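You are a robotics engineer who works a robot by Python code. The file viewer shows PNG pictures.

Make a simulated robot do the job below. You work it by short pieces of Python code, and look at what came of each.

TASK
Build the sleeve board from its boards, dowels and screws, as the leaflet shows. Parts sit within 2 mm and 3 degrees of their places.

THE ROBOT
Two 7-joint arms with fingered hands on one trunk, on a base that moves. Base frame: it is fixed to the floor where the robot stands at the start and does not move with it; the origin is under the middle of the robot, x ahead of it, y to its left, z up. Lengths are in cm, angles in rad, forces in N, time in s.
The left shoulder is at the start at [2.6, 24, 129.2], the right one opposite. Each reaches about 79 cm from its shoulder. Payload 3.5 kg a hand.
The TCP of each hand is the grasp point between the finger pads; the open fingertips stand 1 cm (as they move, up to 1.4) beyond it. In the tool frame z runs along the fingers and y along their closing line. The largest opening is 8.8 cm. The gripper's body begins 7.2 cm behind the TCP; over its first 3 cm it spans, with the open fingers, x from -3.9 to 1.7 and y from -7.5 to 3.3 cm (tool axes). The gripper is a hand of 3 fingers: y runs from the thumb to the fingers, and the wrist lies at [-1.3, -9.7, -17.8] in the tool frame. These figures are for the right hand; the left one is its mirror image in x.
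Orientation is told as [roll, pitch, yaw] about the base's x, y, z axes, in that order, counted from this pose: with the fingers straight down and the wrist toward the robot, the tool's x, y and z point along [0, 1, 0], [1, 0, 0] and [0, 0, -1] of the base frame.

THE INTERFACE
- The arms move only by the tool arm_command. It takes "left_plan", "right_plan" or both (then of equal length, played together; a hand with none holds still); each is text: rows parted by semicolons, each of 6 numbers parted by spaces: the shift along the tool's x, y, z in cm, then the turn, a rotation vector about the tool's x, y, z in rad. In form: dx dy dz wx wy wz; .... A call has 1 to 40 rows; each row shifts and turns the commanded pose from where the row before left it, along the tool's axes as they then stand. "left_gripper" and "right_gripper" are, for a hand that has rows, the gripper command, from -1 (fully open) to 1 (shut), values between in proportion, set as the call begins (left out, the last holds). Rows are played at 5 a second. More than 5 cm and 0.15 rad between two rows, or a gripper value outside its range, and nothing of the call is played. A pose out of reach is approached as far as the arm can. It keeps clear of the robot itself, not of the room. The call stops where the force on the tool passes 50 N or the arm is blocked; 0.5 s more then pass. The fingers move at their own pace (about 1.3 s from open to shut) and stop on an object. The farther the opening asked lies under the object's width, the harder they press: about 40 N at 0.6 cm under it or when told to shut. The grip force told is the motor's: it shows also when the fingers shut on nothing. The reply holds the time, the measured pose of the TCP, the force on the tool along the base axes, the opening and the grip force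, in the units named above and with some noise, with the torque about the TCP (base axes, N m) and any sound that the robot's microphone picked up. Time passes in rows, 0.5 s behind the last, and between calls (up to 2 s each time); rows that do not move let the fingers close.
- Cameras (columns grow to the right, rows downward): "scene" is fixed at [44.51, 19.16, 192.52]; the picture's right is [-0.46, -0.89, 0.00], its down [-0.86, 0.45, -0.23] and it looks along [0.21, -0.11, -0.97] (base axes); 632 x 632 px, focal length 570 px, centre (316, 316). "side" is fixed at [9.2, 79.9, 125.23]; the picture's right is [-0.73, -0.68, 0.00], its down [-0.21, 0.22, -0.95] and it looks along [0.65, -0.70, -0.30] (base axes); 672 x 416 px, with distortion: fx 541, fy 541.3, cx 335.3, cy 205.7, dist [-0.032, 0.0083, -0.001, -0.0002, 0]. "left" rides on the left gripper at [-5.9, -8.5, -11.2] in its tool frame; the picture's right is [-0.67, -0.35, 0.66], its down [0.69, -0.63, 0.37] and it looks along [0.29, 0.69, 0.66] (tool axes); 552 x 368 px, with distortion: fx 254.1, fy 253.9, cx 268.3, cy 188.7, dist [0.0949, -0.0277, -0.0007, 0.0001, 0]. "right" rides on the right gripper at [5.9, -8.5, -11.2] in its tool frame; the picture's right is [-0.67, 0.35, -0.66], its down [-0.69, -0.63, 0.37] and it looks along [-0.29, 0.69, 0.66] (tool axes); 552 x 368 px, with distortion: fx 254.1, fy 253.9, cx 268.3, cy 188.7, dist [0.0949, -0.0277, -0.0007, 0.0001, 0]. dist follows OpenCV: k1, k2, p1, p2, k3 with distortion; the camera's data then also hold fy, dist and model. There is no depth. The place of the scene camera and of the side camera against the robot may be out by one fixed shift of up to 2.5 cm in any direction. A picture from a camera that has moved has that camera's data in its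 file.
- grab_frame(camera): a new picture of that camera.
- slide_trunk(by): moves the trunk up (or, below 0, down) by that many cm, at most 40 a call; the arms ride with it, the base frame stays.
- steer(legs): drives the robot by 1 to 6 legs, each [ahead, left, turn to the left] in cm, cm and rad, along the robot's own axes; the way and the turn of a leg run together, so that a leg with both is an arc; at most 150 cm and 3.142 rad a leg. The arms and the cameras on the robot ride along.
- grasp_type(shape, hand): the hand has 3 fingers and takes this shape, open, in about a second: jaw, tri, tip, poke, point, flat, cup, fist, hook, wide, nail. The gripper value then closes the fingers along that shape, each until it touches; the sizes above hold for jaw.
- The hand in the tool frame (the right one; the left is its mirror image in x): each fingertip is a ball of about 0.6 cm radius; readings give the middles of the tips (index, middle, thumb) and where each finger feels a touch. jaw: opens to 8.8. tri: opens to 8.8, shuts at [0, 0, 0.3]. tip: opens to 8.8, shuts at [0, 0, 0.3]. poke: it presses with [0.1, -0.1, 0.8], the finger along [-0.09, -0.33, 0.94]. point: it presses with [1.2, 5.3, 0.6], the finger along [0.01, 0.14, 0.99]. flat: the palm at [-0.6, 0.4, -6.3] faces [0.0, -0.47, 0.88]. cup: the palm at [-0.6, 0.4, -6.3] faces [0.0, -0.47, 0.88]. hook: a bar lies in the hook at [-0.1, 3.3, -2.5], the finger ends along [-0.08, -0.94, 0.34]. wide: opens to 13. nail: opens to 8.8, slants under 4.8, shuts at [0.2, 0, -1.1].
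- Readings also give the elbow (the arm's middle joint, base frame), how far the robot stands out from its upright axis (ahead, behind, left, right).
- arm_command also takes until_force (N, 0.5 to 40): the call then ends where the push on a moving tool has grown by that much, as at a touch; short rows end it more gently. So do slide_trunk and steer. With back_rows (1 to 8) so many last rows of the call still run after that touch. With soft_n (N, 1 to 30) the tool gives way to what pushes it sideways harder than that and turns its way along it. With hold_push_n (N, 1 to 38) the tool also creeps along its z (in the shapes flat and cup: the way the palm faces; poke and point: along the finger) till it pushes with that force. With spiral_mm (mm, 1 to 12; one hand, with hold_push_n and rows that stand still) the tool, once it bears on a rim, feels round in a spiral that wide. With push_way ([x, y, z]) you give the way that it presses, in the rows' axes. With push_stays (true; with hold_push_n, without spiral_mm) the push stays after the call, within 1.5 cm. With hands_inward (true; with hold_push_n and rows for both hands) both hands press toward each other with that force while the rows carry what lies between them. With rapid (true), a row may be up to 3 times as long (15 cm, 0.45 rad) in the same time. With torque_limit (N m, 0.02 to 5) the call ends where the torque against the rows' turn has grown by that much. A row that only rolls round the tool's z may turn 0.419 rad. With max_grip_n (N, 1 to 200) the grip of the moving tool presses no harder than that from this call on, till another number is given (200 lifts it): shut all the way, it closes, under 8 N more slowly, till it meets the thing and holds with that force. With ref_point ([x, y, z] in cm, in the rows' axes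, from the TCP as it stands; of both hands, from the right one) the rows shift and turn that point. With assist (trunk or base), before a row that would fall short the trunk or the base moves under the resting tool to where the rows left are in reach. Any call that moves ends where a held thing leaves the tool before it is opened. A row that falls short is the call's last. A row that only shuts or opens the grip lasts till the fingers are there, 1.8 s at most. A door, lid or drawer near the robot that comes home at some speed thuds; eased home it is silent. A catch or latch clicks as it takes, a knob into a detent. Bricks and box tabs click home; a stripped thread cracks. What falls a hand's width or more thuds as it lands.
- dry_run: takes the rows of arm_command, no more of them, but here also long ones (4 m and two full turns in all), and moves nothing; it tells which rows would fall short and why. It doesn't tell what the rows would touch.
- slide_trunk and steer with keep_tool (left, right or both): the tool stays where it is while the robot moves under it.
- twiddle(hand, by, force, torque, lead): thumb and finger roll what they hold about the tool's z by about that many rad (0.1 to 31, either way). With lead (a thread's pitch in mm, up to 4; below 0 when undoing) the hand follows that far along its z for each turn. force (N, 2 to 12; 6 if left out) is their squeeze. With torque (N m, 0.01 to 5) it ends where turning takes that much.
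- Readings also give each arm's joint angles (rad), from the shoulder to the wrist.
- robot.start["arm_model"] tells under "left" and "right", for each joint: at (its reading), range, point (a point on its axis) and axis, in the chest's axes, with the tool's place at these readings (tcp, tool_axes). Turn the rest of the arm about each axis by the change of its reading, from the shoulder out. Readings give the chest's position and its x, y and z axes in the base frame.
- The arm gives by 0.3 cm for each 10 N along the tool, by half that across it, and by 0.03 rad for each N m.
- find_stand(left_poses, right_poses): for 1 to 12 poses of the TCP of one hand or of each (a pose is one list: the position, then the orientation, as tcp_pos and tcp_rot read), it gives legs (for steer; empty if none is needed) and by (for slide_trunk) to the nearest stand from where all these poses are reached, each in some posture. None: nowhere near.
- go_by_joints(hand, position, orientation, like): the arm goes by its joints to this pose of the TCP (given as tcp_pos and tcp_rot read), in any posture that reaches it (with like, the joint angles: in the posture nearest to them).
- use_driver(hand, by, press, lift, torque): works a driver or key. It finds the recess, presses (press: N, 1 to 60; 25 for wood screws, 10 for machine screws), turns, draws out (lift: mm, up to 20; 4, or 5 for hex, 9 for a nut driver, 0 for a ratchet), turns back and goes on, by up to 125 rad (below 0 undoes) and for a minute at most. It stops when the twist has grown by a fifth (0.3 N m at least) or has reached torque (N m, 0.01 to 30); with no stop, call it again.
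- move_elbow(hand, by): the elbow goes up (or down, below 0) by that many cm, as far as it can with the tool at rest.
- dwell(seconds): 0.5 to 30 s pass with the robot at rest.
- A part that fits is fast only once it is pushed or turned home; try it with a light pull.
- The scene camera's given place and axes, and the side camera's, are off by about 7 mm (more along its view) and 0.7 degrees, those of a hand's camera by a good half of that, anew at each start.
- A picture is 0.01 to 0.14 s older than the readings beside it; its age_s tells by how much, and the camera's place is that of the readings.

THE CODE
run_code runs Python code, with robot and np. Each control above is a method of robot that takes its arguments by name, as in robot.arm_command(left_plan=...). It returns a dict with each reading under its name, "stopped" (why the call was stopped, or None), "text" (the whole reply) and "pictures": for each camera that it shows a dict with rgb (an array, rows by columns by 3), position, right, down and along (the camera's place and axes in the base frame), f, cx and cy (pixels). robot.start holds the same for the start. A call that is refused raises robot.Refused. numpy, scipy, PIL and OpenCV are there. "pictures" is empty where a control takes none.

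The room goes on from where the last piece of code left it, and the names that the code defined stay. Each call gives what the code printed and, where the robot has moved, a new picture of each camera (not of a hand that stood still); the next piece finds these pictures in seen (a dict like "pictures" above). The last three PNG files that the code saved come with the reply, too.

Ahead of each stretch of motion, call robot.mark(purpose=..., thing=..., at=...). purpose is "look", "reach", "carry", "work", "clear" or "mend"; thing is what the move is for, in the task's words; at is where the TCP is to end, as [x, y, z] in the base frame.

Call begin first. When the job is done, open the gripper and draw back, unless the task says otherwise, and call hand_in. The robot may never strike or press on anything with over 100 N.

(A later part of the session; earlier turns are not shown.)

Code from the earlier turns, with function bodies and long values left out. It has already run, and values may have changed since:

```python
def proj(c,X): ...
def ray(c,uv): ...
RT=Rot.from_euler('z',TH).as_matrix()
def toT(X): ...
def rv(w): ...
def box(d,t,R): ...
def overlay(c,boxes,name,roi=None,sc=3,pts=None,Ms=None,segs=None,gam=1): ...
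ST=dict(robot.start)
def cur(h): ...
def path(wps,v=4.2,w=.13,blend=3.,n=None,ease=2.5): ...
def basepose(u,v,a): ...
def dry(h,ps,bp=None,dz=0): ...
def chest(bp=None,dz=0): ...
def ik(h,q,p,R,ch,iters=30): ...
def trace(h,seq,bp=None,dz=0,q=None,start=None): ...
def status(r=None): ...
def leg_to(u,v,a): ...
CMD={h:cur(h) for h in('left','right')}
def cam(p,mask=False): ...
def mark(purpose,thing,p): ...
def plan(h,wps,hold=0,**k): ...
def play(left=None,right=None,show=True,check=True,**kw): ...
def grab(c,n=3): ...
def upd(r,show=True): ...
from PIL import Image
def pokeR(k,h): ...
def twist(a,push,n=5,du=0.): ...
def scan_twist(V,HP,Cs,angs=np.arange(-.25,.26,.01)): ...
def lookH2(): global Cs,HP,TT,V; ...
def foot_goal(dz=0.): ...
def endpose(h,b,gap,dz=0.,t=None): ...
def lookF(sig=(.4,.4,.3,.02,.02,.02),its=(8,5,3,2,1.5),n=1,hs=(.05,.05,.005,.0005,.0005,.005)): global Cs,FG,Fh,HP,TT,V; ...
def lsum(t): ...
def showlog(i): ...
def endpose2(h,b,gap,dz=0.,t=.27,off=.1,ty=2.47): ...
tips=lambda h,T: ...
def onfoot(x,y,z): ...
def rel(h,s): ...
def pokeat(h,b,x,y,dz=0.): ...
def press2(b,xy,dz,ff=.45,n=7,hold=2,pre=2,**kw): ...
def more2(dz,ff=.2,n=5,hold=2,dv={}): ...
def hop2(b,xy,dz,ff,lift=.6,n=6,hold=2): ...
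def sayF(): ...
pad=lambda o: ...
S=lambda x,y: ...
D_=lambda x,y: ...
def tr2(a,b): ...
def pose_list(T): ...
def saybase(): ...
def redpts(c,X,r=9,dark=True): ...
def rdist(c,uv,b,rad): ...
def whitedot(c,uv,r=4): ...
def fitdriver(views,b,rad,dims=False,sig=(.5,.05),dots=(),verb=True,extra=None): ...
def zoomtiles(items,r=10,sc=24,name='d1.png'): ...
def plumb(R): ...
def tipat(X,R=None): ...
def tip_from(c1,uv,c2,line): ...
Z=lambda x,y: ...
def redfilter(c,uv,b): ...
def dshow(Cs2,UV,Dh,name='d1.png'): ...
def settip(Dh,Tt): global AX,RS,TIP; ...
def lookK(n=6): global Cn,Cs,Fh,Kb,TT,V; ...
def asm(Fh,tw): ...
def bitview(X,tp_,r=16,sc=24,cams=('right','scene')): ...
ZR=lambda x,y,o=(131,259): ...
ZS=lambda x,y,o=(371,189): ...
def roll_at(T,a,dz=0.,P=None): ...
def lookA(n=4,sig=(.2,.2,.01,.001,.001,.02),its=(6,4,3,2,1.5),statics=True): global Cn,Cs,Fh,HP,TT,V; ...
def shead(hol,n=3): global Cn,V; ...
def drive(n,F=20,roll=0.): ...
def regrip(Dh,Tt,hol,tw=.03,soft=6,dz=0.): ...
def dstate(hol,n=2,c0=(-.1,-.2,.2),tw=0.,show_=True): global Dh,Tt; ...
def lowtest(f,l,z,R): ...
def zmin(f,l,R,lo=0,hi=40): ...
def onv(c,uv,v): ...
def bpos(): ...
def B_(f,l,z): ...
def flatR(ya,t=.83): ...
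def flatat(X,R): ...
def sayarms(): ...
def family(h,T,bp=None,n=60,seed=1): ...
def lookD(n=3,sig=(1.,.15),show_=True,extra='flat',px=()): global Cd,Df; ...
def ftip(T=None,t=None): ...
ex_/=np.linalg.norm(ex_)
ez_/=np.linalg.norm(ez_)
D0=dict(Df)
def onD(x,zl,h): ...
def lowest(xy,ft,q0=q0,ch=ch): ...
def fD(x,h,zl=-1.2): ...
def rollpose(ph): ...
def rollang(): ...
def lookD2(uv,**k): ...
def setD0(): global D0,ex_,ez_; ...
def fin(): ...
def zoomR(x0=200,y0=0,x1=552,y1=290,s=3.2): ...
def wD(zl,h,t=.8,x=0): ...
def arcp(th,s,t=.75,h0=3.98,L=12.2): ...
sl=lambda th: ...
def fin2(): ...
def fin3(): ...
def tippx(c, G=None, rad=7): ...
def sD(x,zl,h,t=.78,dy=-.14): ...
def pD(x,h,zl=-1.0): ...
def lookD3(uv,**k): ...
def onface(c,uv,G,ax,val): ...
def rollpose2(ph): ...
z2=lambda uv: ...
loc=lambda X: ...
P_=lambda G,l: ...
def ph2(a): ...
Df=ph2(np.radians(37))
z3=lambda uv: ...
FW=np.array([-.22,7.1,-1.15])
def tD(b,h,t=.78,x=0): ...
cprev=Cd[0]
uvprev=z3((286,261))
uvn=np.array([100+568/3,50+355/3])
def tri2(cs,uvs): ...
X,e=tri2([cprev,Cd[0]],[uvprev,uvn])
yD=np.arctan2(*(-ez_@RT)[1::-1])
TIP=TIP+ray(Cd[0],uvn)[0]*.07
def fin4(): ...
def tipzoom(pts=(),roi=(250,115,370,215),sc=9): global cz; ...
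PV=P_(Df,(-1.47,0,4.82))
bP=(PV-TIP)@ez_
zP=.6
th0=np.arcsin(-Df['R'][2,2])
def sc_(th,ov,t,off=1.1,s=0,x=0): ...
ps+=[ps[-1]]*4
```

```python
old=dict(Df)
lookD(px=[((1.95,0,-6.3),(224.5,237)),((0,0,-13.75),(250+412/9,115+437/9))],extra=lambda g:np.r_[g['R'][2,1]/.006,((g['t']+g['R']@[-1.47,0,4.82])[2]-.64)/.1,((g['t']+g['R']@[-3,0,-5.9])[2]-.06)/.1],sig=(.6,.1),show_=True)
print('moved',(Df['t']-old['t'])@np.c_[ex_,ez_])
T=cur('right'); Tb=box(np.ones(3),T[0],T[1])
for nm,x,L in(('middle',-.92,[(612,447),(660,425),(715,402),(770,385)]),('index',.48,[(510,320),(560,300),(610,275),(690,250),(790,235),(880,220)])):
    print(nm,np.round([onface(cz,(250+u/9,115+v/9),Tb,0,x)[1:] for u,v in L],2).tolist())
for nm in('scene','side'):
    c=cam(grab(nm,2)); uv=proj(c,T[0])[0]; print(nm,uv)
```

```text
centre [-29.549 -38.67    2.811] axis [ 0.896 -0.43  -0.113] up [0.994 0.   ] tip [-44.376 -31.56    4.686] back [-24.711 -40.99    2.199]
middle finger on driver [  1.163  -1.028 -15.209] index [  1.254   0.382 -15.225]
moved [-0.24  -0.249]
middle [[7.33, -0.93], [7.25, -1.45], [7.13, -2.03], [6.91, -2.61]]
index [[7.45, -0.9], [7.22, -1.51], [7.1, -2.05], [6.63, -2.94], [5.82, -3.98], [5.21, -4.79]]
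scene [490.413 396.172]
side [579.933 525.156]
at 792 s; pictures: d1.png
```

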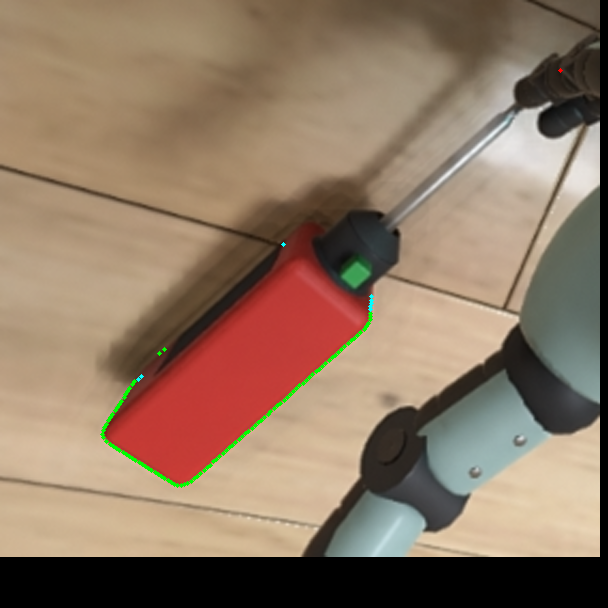

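```python
Df=old; PSI=.66
def tD(b,h,t=.78,x=0,psi=None): Rw=flatR(yD+(PSI if psi is None else psi),t); X=TIP+ez_*b+ex_*x; X[2]=h; return X-Rw@FW,Rw
ps=plan('right',[tD(-.4,6.0,.8,psi=.3),tD(-1.4,5.0),tD(-1.25,3.55)],v=.9,w=.1,blend=.5,ease=2,hold=3)
r=play(right=ps,until_force=6); fin4(); tipzoom([TIP,TIP-ez_*1.25])
```

```text
L [-45.671  29.316  33.57 ] dcmd [ 0.039  0.016 -0.03 ] [-0.003  0.002  0.001] F [-0.1  0.3  0. ] M [-0.02  0.03  0.  ] w 0.0 0.1
R [-39.33  -29.786   7.84 ] dcmd [ 0.025 -0.023  0.114] [0.001 0.    0.001] F [0.6 0.8 0. ] M [0.   0.   0.01] w 12.94 0.0
  > right joints allow a turn about the tool's z of: [0.0, 0.0]
  > stops so far: 1, the hardest at 77 N
groove x,b,z [-0.01 -1.21  3.66] F x,back,up [-0.01  0.   -0.34] [[0.48, 7.08, -1.15], [-0.93, 7.16, -1.1]]
q [ 0.4   0.18 -0.74  0.33 -1.19 -0.13 -1.02] elbow [-46. -30.  56.]
at 796 s; pictures: scene, right, side, a.png
```

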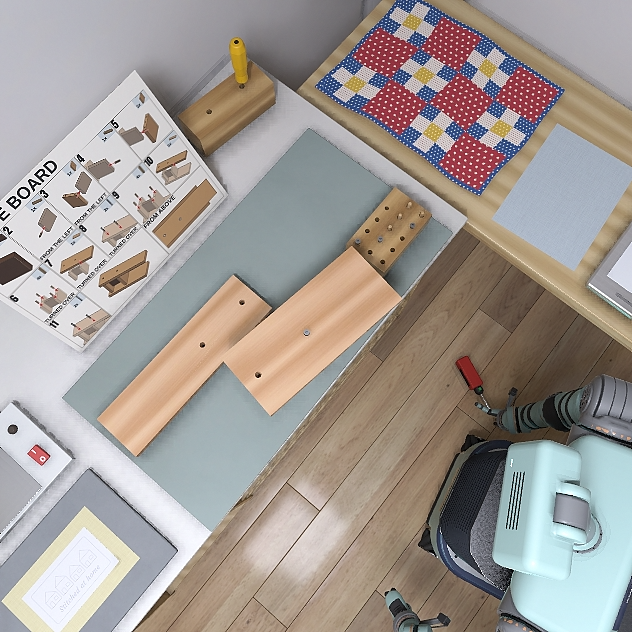

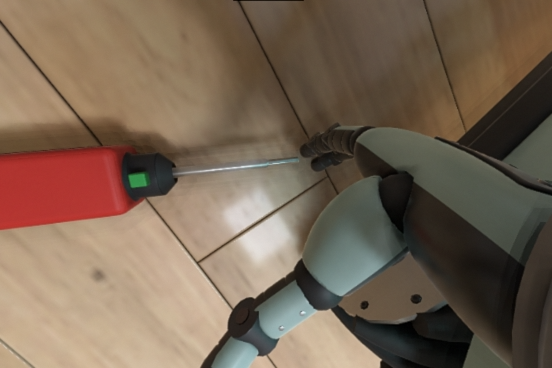

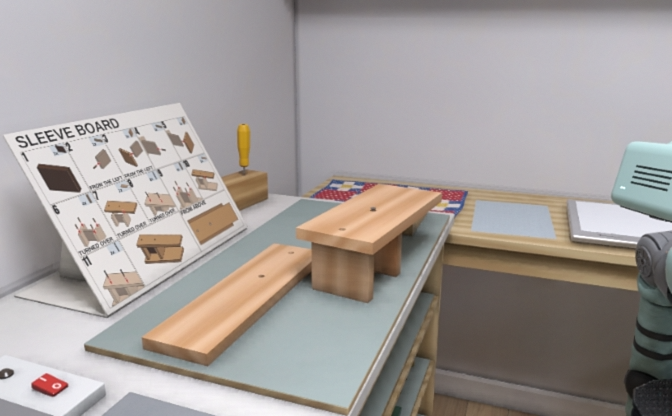

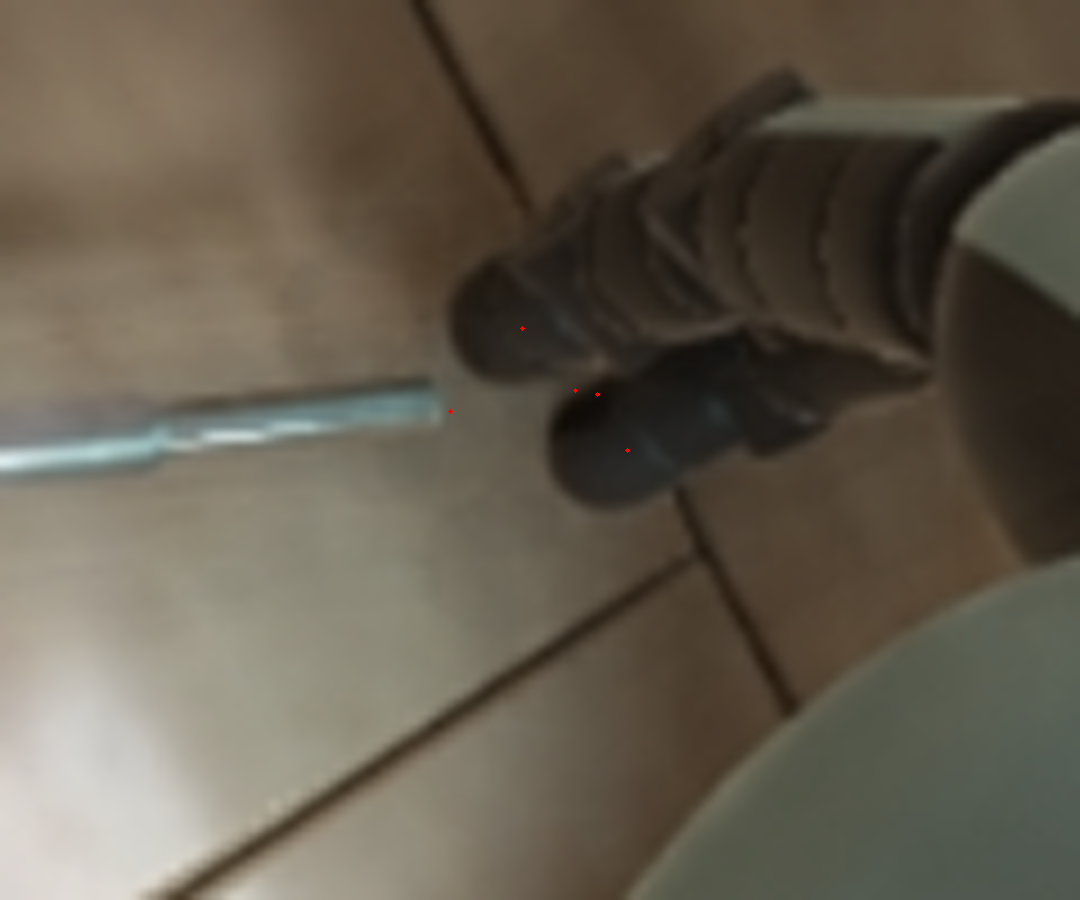

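```python
ps=plan('right',[tD(.35,3.5)],v=.25,ease=1)
ps+=path([ps[-1],sc_(.125,.6,.79,.95),sc_(.18,.75,.86,.95),sc_(.245,.9,.98,.95)],v=.3,w=.03,blend=.1,ease=1); ps+=[ps[-1]]*4
r=play(right=ps,until_force=6); fin4(); tipzoom()
```

```text
L [-45.675  29.307  33.58 ] dcmd [ 0.035  0.007 -0.02 ] [-0.003  0.002  0.001] F [ 0.1 -0.7  0. ] M [ 0.03 -0.02  0.01] w 0.0 0.1
R [-37.834 -31.303  11.76 ] dcmd [-0.117 -0.089  0.017] [ 0.002  0.003 -0.   ] F [ 0.7  0.7 -0.7] M [ 0.   -0.02 -0.01] w 12.98 0.0
  > right_touch: [-, [-0.53, 6.87, -1.19], -]
  > right joints allow a turn about the tool's z of: [0.0, -0.349]
  > stops so far: 1, the hardest at 77 N
groove x,b,z [-0.13  1.52  6.52] F x,back,up [ 0.02 -0.25 -1.02] [[0.49, 7.0, -1.17], [-0.97, 7.11, -1.11]]
q [ 0.26  0.41 -0.97  0.78 -1.06 -0.41 -0.83] elbow [-48. -38.  58.]
at 802 s; pictures: scene, right, side, a.png
```

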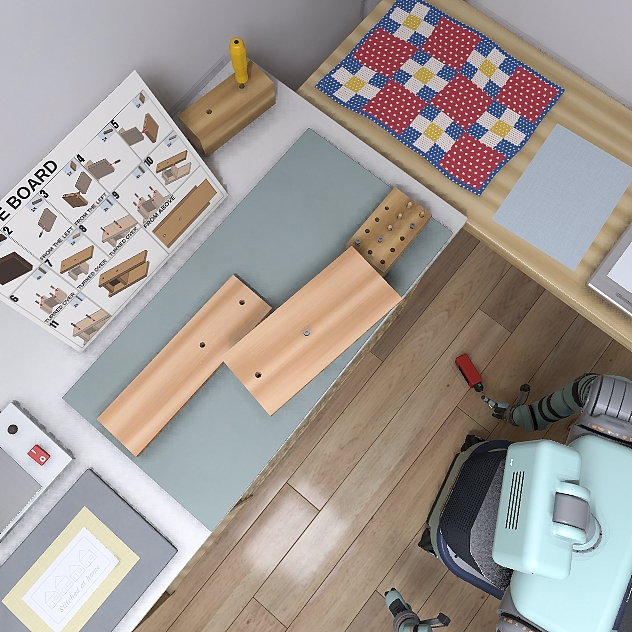

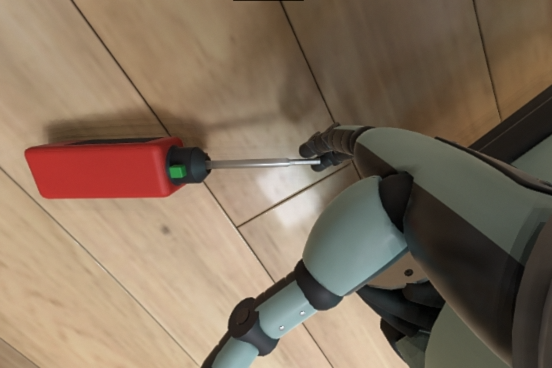

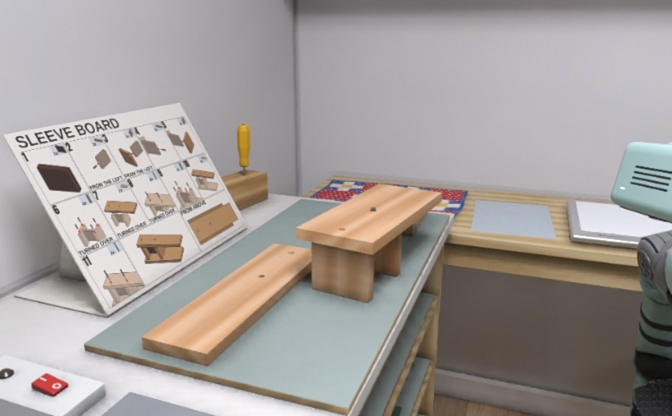

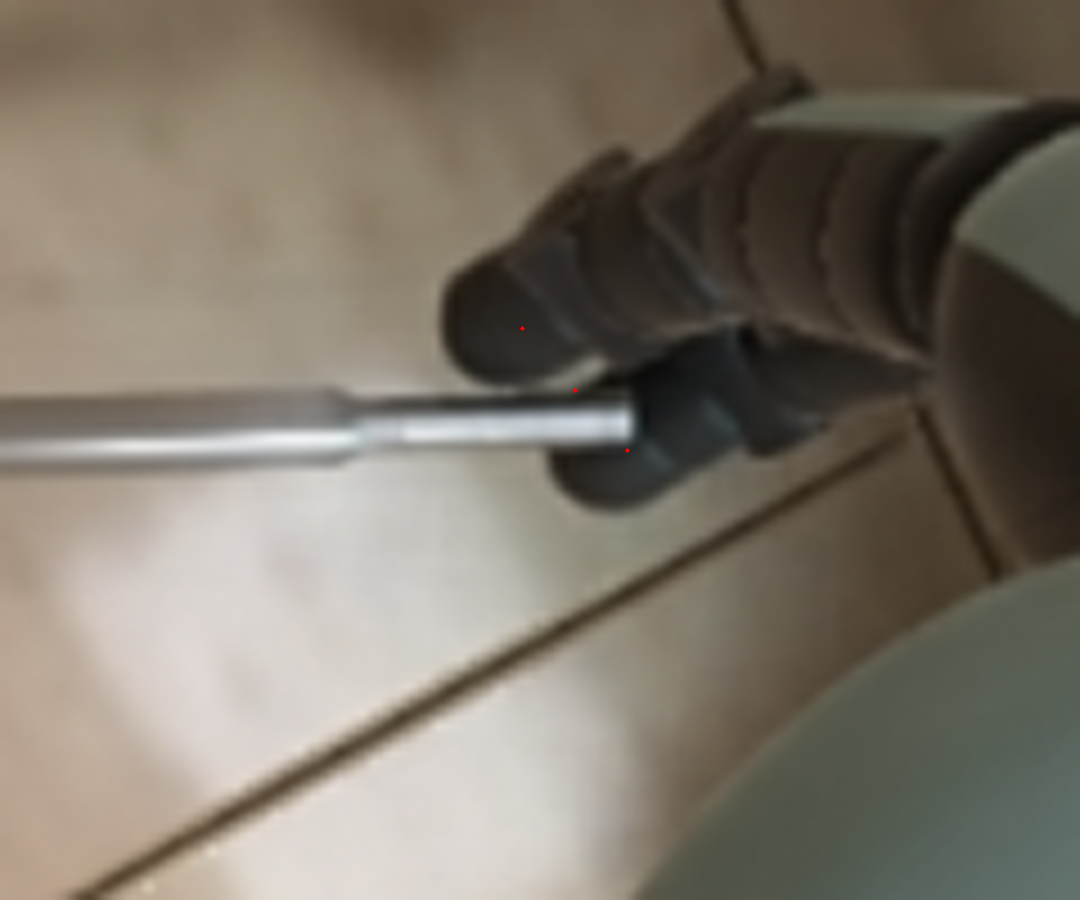

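```python
def tiltpose(th,s=0):
    Rr=rv(ex_*(th-th0)*np.sign(np.cross(ex_,-ez_)[2])); pv=PV+ez_*(s+.58*(th-th0)); return box(D0['d'],pv+Rr@(D0['t']-PV),Rr@D0['R'])
def lookT(px,guess,sig=(.5,.05),show_=False):
    global Df
    Df=guess
    lookD(px=px,extra=lambda g:np.r_[(g['R'][2,1])/.02,((g['t']+g['R']@[-1.47,0,4.82])[2]-.62)/.08],sig=sig,show_=show_)
    pv=P_(Df,(-1.47,0,4.82))-TIP; th=np.arcsin(-Df['R'][2,2]); T=cur('right'); G=T[0]+T[1]@FW; gl=Df['R'].T@(G-Df['t'])
    print('theta %.3f'%th,'pivot x,b',np.round([pv@ex_,pv@ez_],2),'slide %.2f'%(pv@ez_-bP-.58*(th-th0)),'yaw %.3f'%np.arctan2(Df['R'][:,2]@ex_,Df['R'][:,2]@ez_),'roll %.3f'%Df['R'][2,1],'groove: off %.2f side %.2f overlap %.2f'%(gl[0]+1.47,gl[1],gl[2]+16.55))
zz=lambda u,v:np.array([250+u/9,115+v/9])
lookT([((0,0,-16.55),zz(634,420)),((1.95,0,-6.3),(175.5,172))],tiltpose(.245,.5),show_=True)
```

```text
centre [-28.498 -38.92    3.245] axis [ 0.872 -0.429 -0.236] up [ 0.972 -0.001] tip [-42.929 -31.82    7.146] back [-23.789 -41.236   1.973]
middle finger on driver [ -0.667  -0.48  -16.517] index [ -0.335   0.665 -15.665]
theta 0.238 pivot x,b [-0.02 21.63] slide 0.40 yaw -0.001 roll -0.001 groove: off 0.93 side 0.13 overlap 0.45
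at 802 s; pictures: d1.png
```

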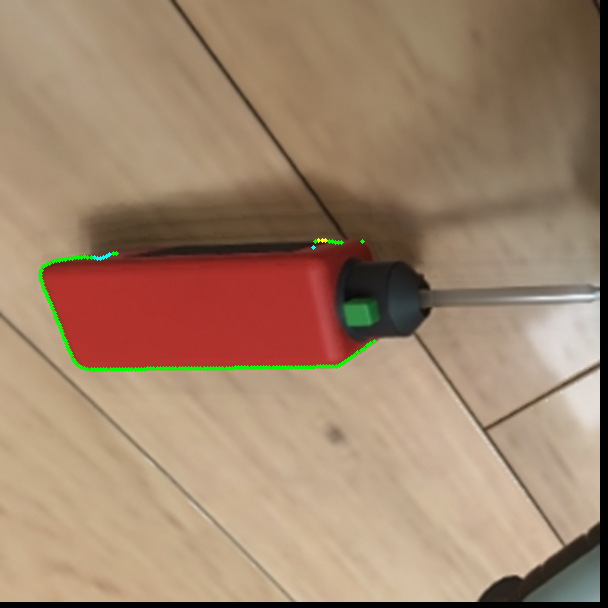

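```python
wps=[sc_(.31,.7,1.08,.95,.4),sc_(.38,.95,1.18,.95,.4),sc_(.45,1.2,1.27,.95,.4),sc_(.53,1.5,1.35,.95,.4)]
q=trace('right',wps)
ps=plan('right',wps,v=.55,w=.035,blend=.2,ease=1.5,hold=4)
r=play(right=ps,until_force=6); fin4(); tipzoom(); zoomR(0,0,552,368,2); tipzoom()
```

```text
[ 0.22  0.42 -0.94  0.81 -1.27 -0.5  -0.63] 0.00 0.000 elbow [-49. -39.  59.] wrist [-49. -33.  30.]
[ 0.19  0.44 -0.95  0.84 -1.4  -0.61 -0.45] 0.00 0.000 elbow [-50. -39.  59.] wrist [-50. -33.  31.]
[ 0.17  0.45 -0.96  0.84 -1.48 -0.72 -0.32] 0.00 0.000 elbow [-51. -40.  59.] wrist [-51. -34.  31.]
[ 0.15  0.47 -0.97  0.85 -1.53 -0.82 -0.23] 0.00 0.000 elbow [-51. -40.  60.] wrist [-52. -35.  31.]
L [-45.675  29.307  33.59 ] dcmd [ 0.035  0.007 -0.01 ] [-0.003  0.002  0.001] F [0.5 0.6 0.4] M [ 0.01 -0.02  0.01] w 0.0 0.0
R [-36.852 -33.491  18.1  ] dcmd [-0.118 -0.27  -0.04 ] [-0.003  0.006 -0.002] F [-1.   0.5 -1.1] M [0.02 0.05 0.  ] w 12.96 0.0
  > right_touch: [[0.06, 6.98, -0.9], [-0.64, 6.93, -1.37], -]
  > right joints allow a turn about the tool's z of: [0.698, -0.698]
  > stops so far: 1, the hardest at 77 N
groove x,b,z [-0.32  5.12 11.44] F x,back,up [ 0.08 -0.68 -0.31] [[0.5, 7.08, -1.19], [-0.94, 7.08, -1.08]]
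q [ 0.15  0.48 -0.99  0.87 -1.48 -0.83 -0.24] elbow [-51. -41.  60.]
at 806 s; pictures: scene, right, side, a.png
```

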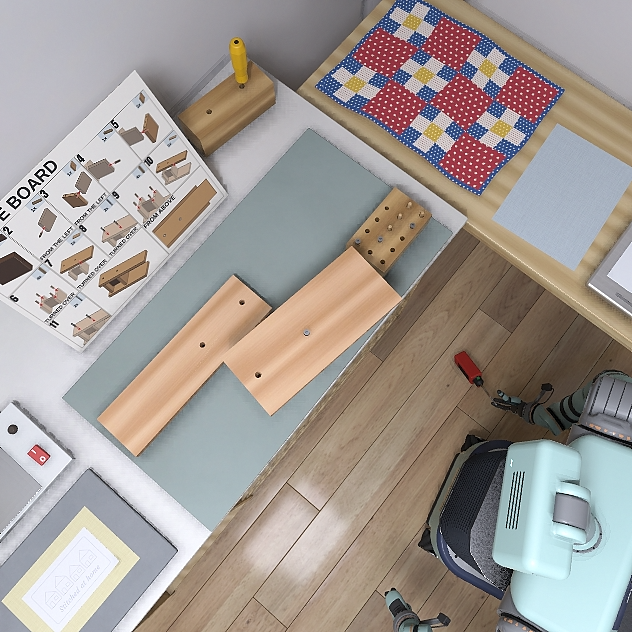

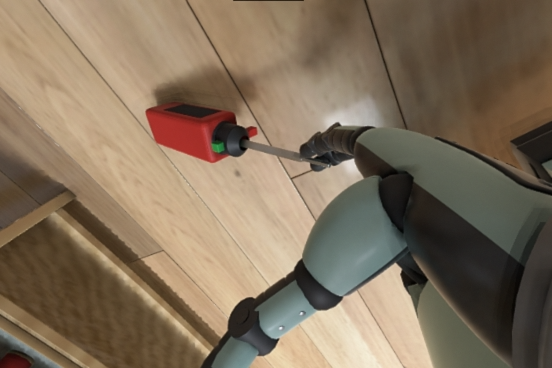

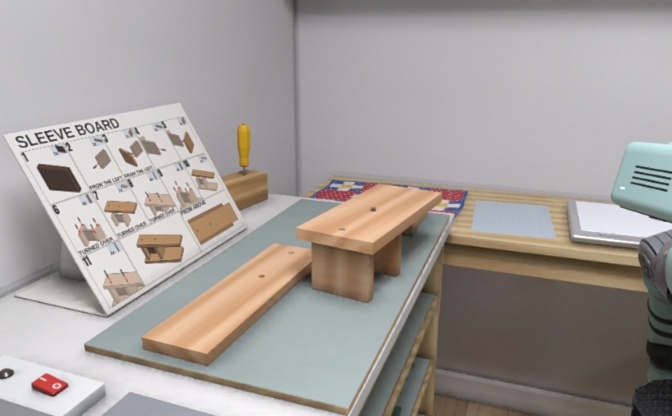

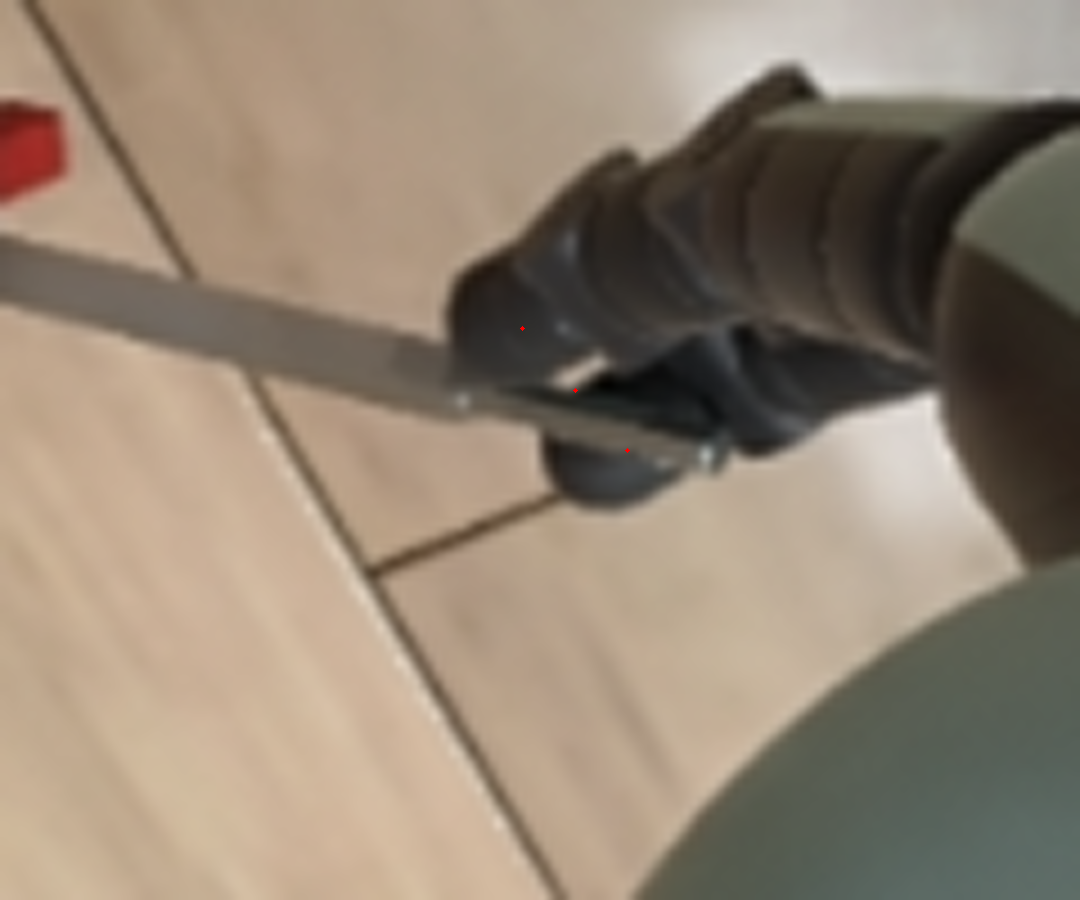

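```python
lookT([((0,0,-16.55),zz(712,455)),((1.95,0,-6.3),(215.5,149))],tiltpose(.52,.4),show_=True)
def sc2(th,ov,t,off,s,x=0,psi=None):
    a=21.37-ov; return tD(bP+s+.58*(th-th0)-a*np.cos(th)+off*np.sin(th),zP+a*np.sin(th)+off*np.cos(th),t,x,psi)
wps=[sc2(.62,3,1.38,.95,.45),sc2(.72,4,1.4,.95,.45),sc2(.85,4.2,1.4,.95,.45,psi=.55),sc2(1.0,4.2,1.4,.95,.45,psi=.45),sc2(1.15,4.2,1.4,.95,.45,psi=.4),sc2(1.34,4.2,1.4,.95,.45,psi=.4)]
q=trace('right',wps)
for b in [(-60,1,.2),(-58,4,.2),(-56,3,.35)]:
    print(b); q=trace('right',wps[1:],basepose(*b),start=None)
```

```text
centre [-27.529 -39.655   4.269] axis [ 0.782 -0.391 -0.486] up [0.874 0.018] tip [-40.469 -33.188  12.308] back [-23.307 -41.765   1.646]
middle finger on driver [ -0.399  -0.453 -15.502] index [ -0.009   0.754 -14.812]
theta 0.507 pivot x,b [-0.31 21.98] slide 0.60 yaw -0.007 roll 0.018 groove: off 1.24 side 0.16 overlap 1.39
[ 0.17  0.51 -0.99  0.88 -1.5  -0.83 -0.2 ] 0.00 0.000 elbow [-50. -41.  60.] wrist [-50. -36.  32.]
[ 0.18  0.56 -0.98  0.92 -1.5  -0.82 -0.2 ] 0.00 0.000 elbow [-49. -42.  60.] wrist [-49. -37.  32.]
[ 0.13  0.59 -0.88  1.05 -1.37 -0.78 -0.34] 0.00 0.000 elbow [-50. -44.  61.] wrist [-47. -37.  33.]
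[ 0.09  0.61 -0.78  1.17 -1.23 -0.75 -0.49] 0.00 0.000 elbow [-50. -45.  62.] wrist [-45. -36.  35.]
[ 0.09  0.64 -0.72  1.24 -1.12 -0.72 -0.59] 0.00 0.000 elbow [-50. -45.  62.] wrist [-43. -37.  36.]
[ 0.11  0.69 -0.7   1.27 -1.05 -0.67 -0.64] 0.00 0.000 elbow [-49. -46.  63.] wrist [-40. -38.  37.]
(-60, 1, 0.2)
[ 0.16  0.54 -1.08  0.58 -1.67 -1.03  0.27] 0.00 0.000 elbow [-45. -34.  60.] wrist [-49. -37.  32.]
[ 0.1   0.63 -0.99  0.81 -1.56 -0.94  0.11] 0.00 0.000 elbow [-45. -36.  62.] wrist [-47. -37.  33.]
[ 0.05  0.69 -0.9   0.98 -1.44 -0.86 -0.03] 0.00 0.000 elbow [-45. -38.  64.] wrist [-45. -36.  35.]
[ 0.04  0.74 -0.84  1.08 -1.37 -0.81 -0.11] 0.00 0.000 elbow [-45. -39.  65.] wrist [-43. -37.  36.]
[ 0.06  0.8  -0.83  1.11 -1.34 -0.75 -0.13] 0.00 0.000 elbow [-43. -41.  65.] wrist [-40. -38.  37.]
(-58, 4, 0.2)
[ 0.22  0.37 -1.16  0.12 -1.72 -1.22  0.63] 0.34 0.005 elbow [-43. -26.  58.] wrist [-49. -37.  32.]
[ 0.77 -0.4  -0.94  0.03 -1.53 -2.16  2.15] 58.77 2.083 elbow [-35.   1.  61.] wrist [-36.  12.  35.]
[ 1.81 -0.32  0.54  0.03 -0.3  -2.86  3.  ] 67.70 2.886 elbow [-16.   7.  78.] wrist [-1. 28. 65.]
[ 2.95  0.57  0.48  0.03 -0.36 -1.56  3.  ] 120.48 0.903 elbow [-18. -12. 114.] wrist [  2.  -6. 134.]
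[ 2.97  0.71 -0.6   0.03 -1.46 -0.66  3.  ] 134.08 2.434 elbow [-18. -13. 114.] wrist [  2. -14. 135.]
(-56, 3, 0.35)
[ 0.06  0.41 -1.07  0.33 -1.66 -1.24  0.54] 2.60 0.040 elbow [-40. -27.  60.] wrist [-48. -36.  34.]
[ 0.07  0.39 -1.02  0.28 -1.62 -1.22  0.6 ] 0.51 0.008 elbow [-40. -27.  60.] wrist [-47. -36.  34.]
[-0.02  0.55 -0.93  0.64 -1.52 -1.09  0.39] 0.00 0.000 elbow [-40. -31.  63.] wrist [-45. -36.  35.]
[-0.05  0.63 -0.88  0.81 -1.46 -1.02  0.29] 0.00 0.000 elbow [-39. -34.  64.] wrist [-43. -37.  36.]
[-0.05  0.71 -0.87  0.88 -1.44 -0.96  0.26] 0.00 0.000 elbow [-38. -35.  65.] wrist [-40. -38.  37.]
at 806 s; pictures: d1.png
```

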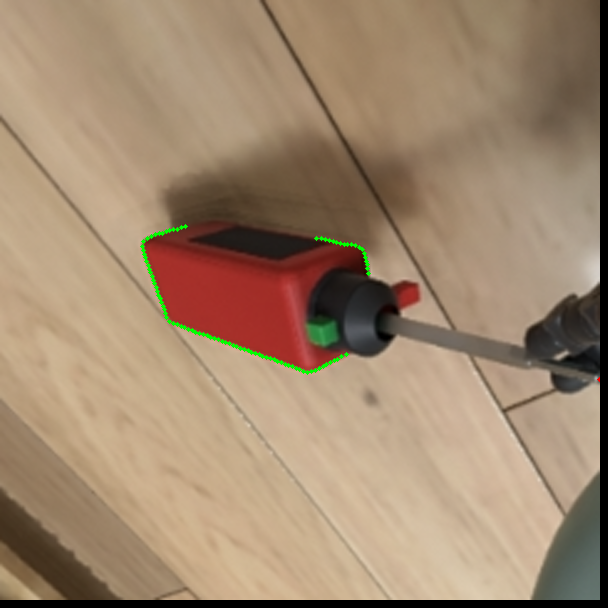

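```python
def swivel(h,q,T,q3,ch=None):
    ch=ch or chest(); q=np.array(q,float)
    for i in range(60):
        d=np.clip(q3-q[2],-.08,.08); q[2]+=d; q,ep,er,el,wr=ik(h,q,*T,ch,6)
        if abs(q[2]-q3)<.02: break
    return q,el
wps=[sc2(.6,2.8,1.38,1.1,.5),sc2(.72,4.1,1.4,1.05,.5,psi=.6),sc2(.85,4.2,1.4,1.05,.5,psi=.55),sc2(1.0,4.2,1.4,1.05,.5,psi=.45),sc2(1.15,4.2,1.4,1.05,.5,psi=.4),sc2(1.34,4.2,1.4,1.05,.5,psi=.4)]
q1=trace('right',wps[:2])
for q3 in(-.6,-.3,0,.3):
    q,el=swivel('right',q1,wps[1],q3); print('q3',q3,np.round(q,2),np.round(toT(el),1)); trace('right',wps[3:6:2],q=q)
```

```text
[ 0.17  0.51 -0.99  0.87 -1.5  -0.84 -0.2 ] 0.00 0.000 elbow [-50. -41.  60.] wrist [-51. -36.  32.]
[ 0.16  0.54 -0.94  0.93 -1.45 -0.82 -0.23] 0.00 0.000 elbow [-50. -42.  60.] wrist [-49. -36.  32.]
q3 -0.6 [ 0.06  0.43 -0.61  0.92 -1.87 -0.64 -0.21] [-52.8 -40.5  60.3]
[-0.03  0.41 -0.38  1.16 -1.68 -0.46 -0.55] 0.00 0.000 elbow [-55. -41.  61.] wrist [-45. -36.  35.]
[-0.02  0.4  -0.2   1.26 -1.45 -0.28 -0.92] 0.00 0.000 elbow [-55. -41.  61.] wrist [-40. -38.  37.]
q3 -0.3 [ 0.01  0.31 -0.32  0.92 -2.36 -0.51 -0.04] [-55.3 -38.2  60.1]
[-0.07  0.24 -0.1   1.16 -2.28 -0.27 -0.31] 0.00 0.000 elbow [-58. -37.  61.] wrist [-45. -36.  35.]
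[-0.03  0.21  0.08  1.26 -2.25 -0.05 -0.51] 0.00 0.000 elbow [-57. -37.  60.] wrist [-40. -38.  37.]
q3 0 [-0.02  0.2  -0.08  0.92 -2.86 -0.45  0.21] [-56.6 -35.8  59.8]
[-0.07  0.16  0.02  1.16 -2.75 -0.21  0.02] 0.00 0.000 elbow [-58. -35.  61.] wrist [-45. -36.  35.]
[-0.03  0.19  0.1   1.26 -2.62 -0.03 -0.16] 0.00 0.000 elbow [-57. -36.  60.] wrist [-40. -38.  37.]
q3 0.3 [-0.02  0.2  -0.08  0.92 -2.86 -0.45  0.21] [-56.6 -35.8  59.8]
[-0.07  0.16  0.02  1.16 -2.75 -0.21  0.02] 0.00 0.000 elbow [-58. -35.  61.] wrist [-45. -36.  35.]
[-0.03  0.19  0.1   1.26 -2.62 -0.03 -0.16] 0.00 0.000 elbow [-57. -36.  60.] wrist [-40. -38.  37.]
at 806 s; pictures: none, as the robot has not moved
```

```python
wps=[sc2(.58,2.6,1.38,1.15,.5,x=-.1),sc2(.66,3.8,1.4,1.1,.5,x=-.1),sc2(.74,4.3,1.4,1.05,.5,x=-.1,psi=.62)]
r=play(right=plan('right',wps,v=.6,w=.035,blend=.3,ease=1.5,hold=3),until_force=6); fin4(); tipzoom(roi=(190,90,400,260),sc=5)
```

```text
L [-45.678  29.298  33.59 ] dcmd [ 0.032 -0.003 -0.01 ] [-0.003  0.002  0.001] F [-0.1 -0.4 -1.2] M [ 0.01 -0.   -0.07] w 0.0 0.0
R [-32.79  -35.848  19.63 ] dcmd [-0.168 -0.179 -0.057] [-0.005  0.001  0.   ] F [-0.7  0.6 -1.4] M [ 0.07  0.01 -0.02] w 13.0 0.0
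  > right_touch: [-, [-0.65, 6.73, -1.0], -]
  > right joints allow a turn about the tool's z of: [0.698, -0.873]
  > stops so far: 1, the hardest at 77 N
groove x,b,z [-0.37 10.06 12.83] F x,back,up [-0.01 -0.33 -0.53] [[0.51, 6.94, -1.24], [-0.94, 7.08, -1.08]]
q [ 0.16  0.56 -0.95  0.94 -1.46 -0.82 -0.23] elbow [-50. -43.  61.]
at 809 s; pictures: scene, right, side, a.png
```

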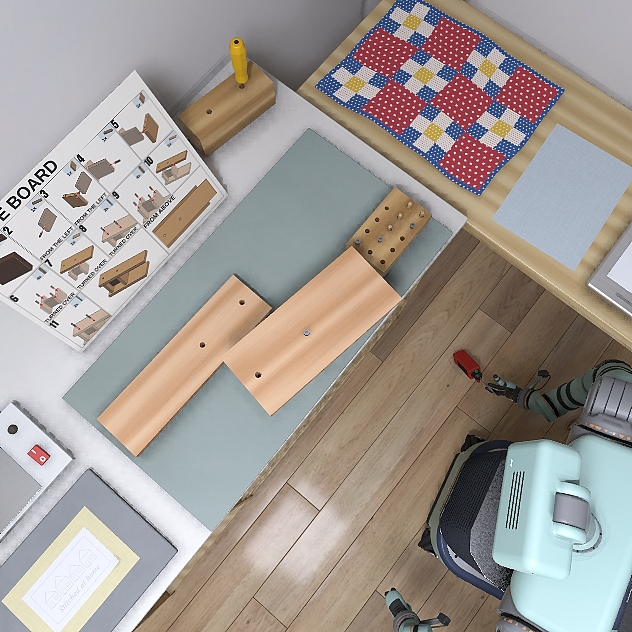

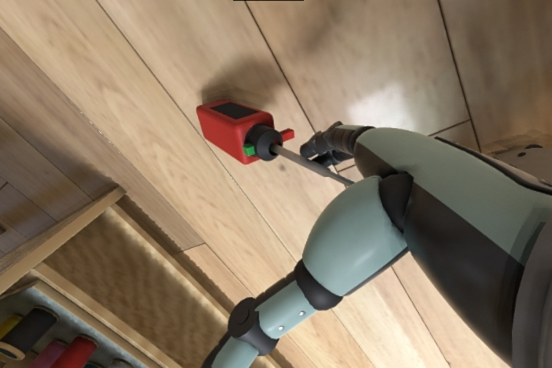

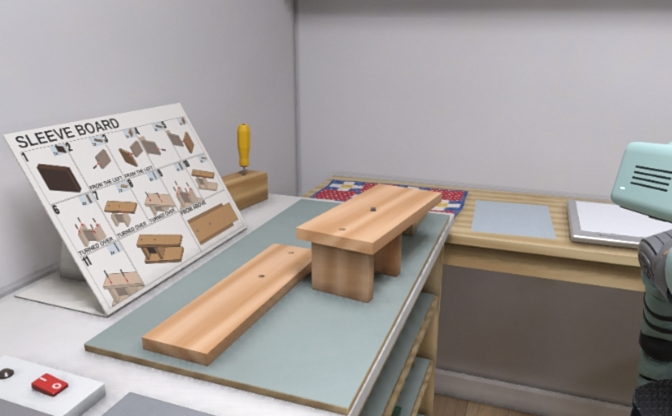

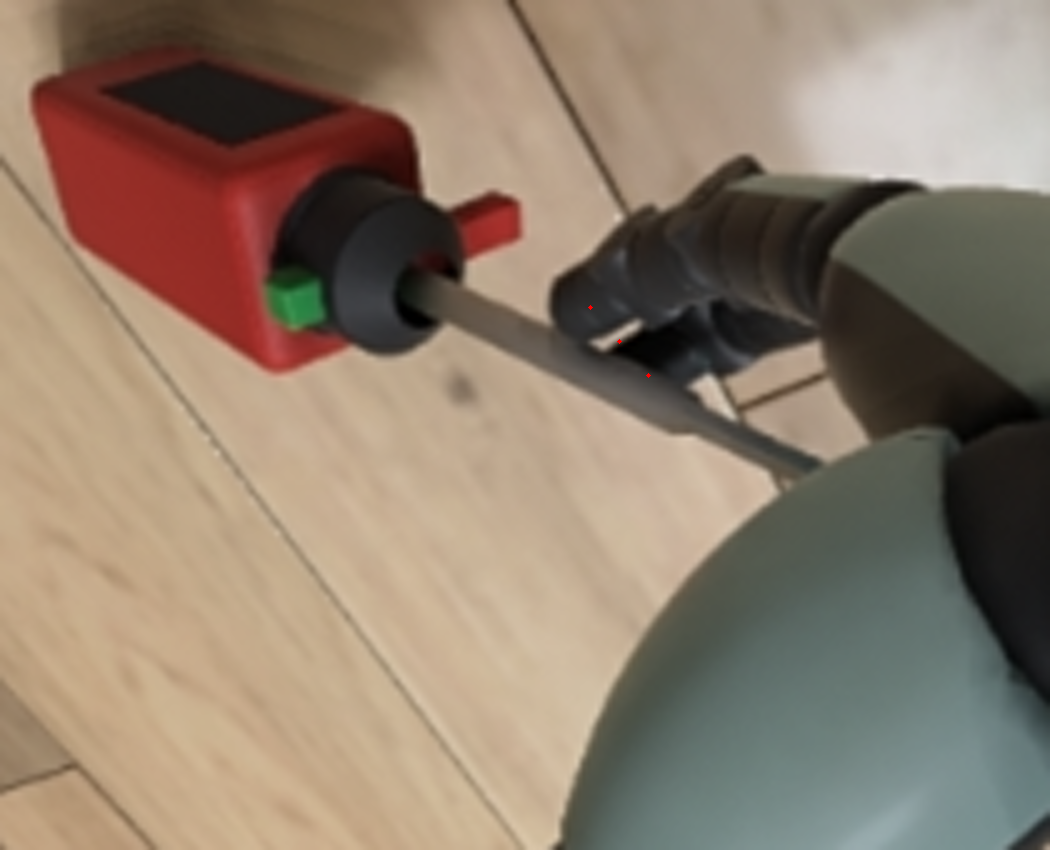

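```python
BR=(-59.5,1.8,.2); print(dry('right',[cur('right')],basepose(*BR))[:60])
Tb4=cur('right')
r=robot.steer(legs=[leg_to(*BR)],keep_tool='right'); upd(r,False); status(r); saybase(); fin4(); print('tool moved',(cur('right')[0]-Tb4[0])@RT); tipzoom(roi=(190,90,400,260),sc=5)
```

```text
every row is in reach
right fingertips at the last pose, as 
L [-39.753  38.405  33.63 ] dcmd [5.957 9.105 0.03 ] [-0.003  0.002 -0.   ] F [ 0.3 -0.5 -0.8] M [-0.01  0.01  0.01] w 0.0 0.0
R [-32.767 -35.717  19.58 ] dcmd [-0.145 -0.048 -0.107] [-0.005  0.001 -0.001] F [-1.1 -0.3  0.4] M [ 0.01 -0.01 -0.02] w 12.94 0.1
  > right_touch: [[0.04, 6.81, -0.86], [-0.6, 6.7, -0.87], -]
  > stops so far: 1, the hardest at 77 N
base [-59.281   1.928] 0.203 [0.0, 45.5]
groove x,b,z [-0.24 10.02 12.78] F x,back,up [0. 0. 0.] [[0.49, 7.0, -1.23], [-0.94, 7.08, -1.08]]
q [ 0.14  0.55 -1.06  0.58 -1.65 -1.03  0.28] elbow [-45. -33.  61.]
tool moved [ 0.023  0.131 -0.05 ]
at 812 s; pictures: scene, left, side, a.png
```

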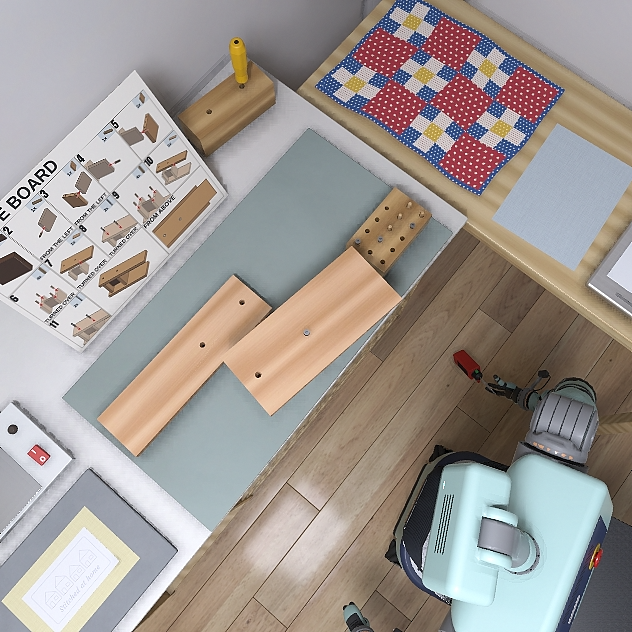

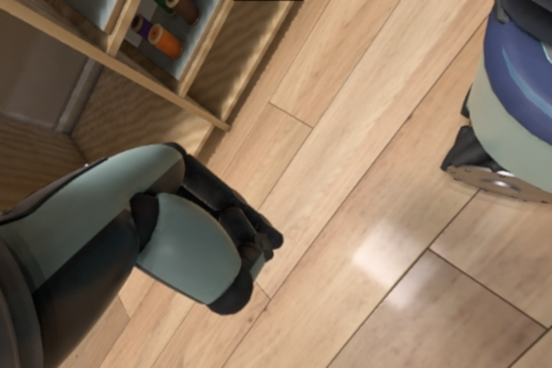

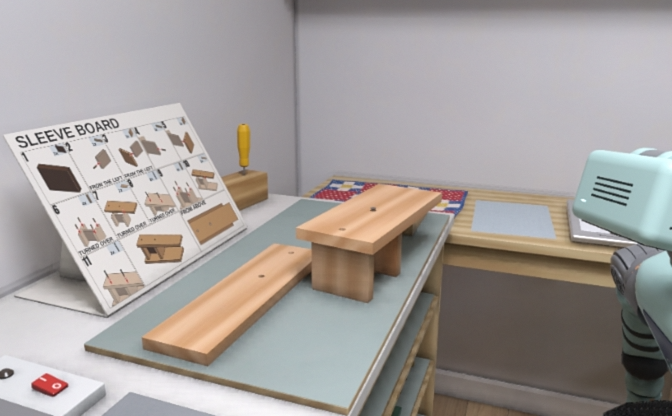

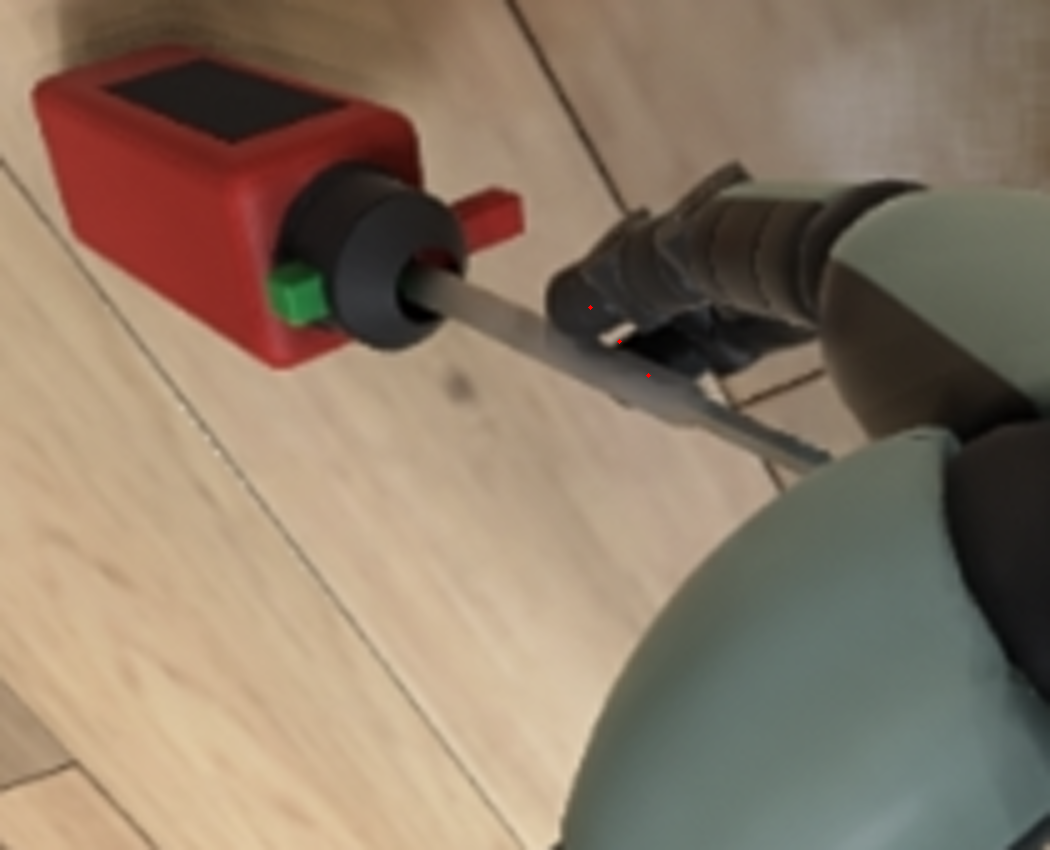

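```python
z5=lambda u,v:np.array([190+u/5,90+v/5])
lookT([((1.95,0,-6.3),z5(284,298)),((0,0,-13.6),z5(688,408)),((-3.0,0,-6.3),z5(511,212))],tiltpose(.74,.6))
CMD['left']=cur('left')
wps=[sc2(.85,4.3,1.4,1.0,.55,x=-.1,psi=.55),sc2(.97,4.3,1.4,1.0,.55,x=-.1,psi=.46),sc2(1.09,4.3,1.4,1.0,.55,x=-.1,psi=.38),sc2(1.2,4.3,1.4,1.0,.55,x=-.1,psi=.33)]
q=trace('right',wps)
r=play(right=plan('right',wps,v=.75,w=.035,blend=.3,ease=2,hold=3),until_force=6); fin4(); tipzoom(roi=(210,70,420,240),sc=5)
```

```text
centre [-26.807 -39.84    5.092] axis [ 0.664 -0.335 -0.669] up [0.743 0.005] tip [-37.795 -34.303  16.161] back [-23.222 -41.646   1.48 ]
middle finger on driver [ -0.668  -0.395 -12.25 ] index [ -0.102   0.843 -11.779]
theta 0.733 pivot x,b [-0.14 21.81] slide 0.30 yaw -0.011 roll 0.005 groove: off 1.04 side 0.23 overlap 4.57
[ 0.1   0.62 -1.    0.76 -1.58 -0.96  0.17] 0.00 0.000 elbow [-45. -36.  62.] wrist [-47. -37.  33.]
[ 0.06  0.67 -0.92  0.92 -1.48 -0.89  0.05] 0.00 0.000 elbow [-45. -37.  63.] wrist [-46. -36.  35.]
[ 0.04  0.71 -0.85  1.02 -1.39 -0.84 -0.05] 0.00 0.000 elbow [-45. -38.  64.] wrist [-44. -36.  36.]
[ 0.03  0.74 -0.81  1.08 -1.31 -0.8  -0.12] 0.00 0.000 elbow [-44. -39.  65.] wrist [-42. -36.  36.]
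L [-39.747  38.392  33.63 ] dcmd [ 0.005 -0.013  0.   ] [0. 0. 0.] F [-0.2  0.4  0.2] M [-0.06  0.02  0.02] w 0.0 0.1
R [-26.645 -39.591  23.68 ] dcmd [-0.222 -0.179  0.007] [-0.004  0.001  0.001] F [0.5 0.3 0.6] M [0.02 0.01 0.02] w 12.89 0.1
  > right joints allow a turn about the tool's z of: [0.873, -1.222]
  > stops so far: 1, the hardest at 77 N
groove x,b,z [-0.39 16.97 16.88] F x,back,up [ 0.05 -0.28 -0.14] [[0.49, 7.09, -1.2], [-0.94, 7.08, -1.08]]
q [ 0.02  0.74 -0.81  1.09 -1.31 -0.81 -0.12] elbow [-45. -39.  65.]
at 817 s; pictures: scene, right, side, a.png
```

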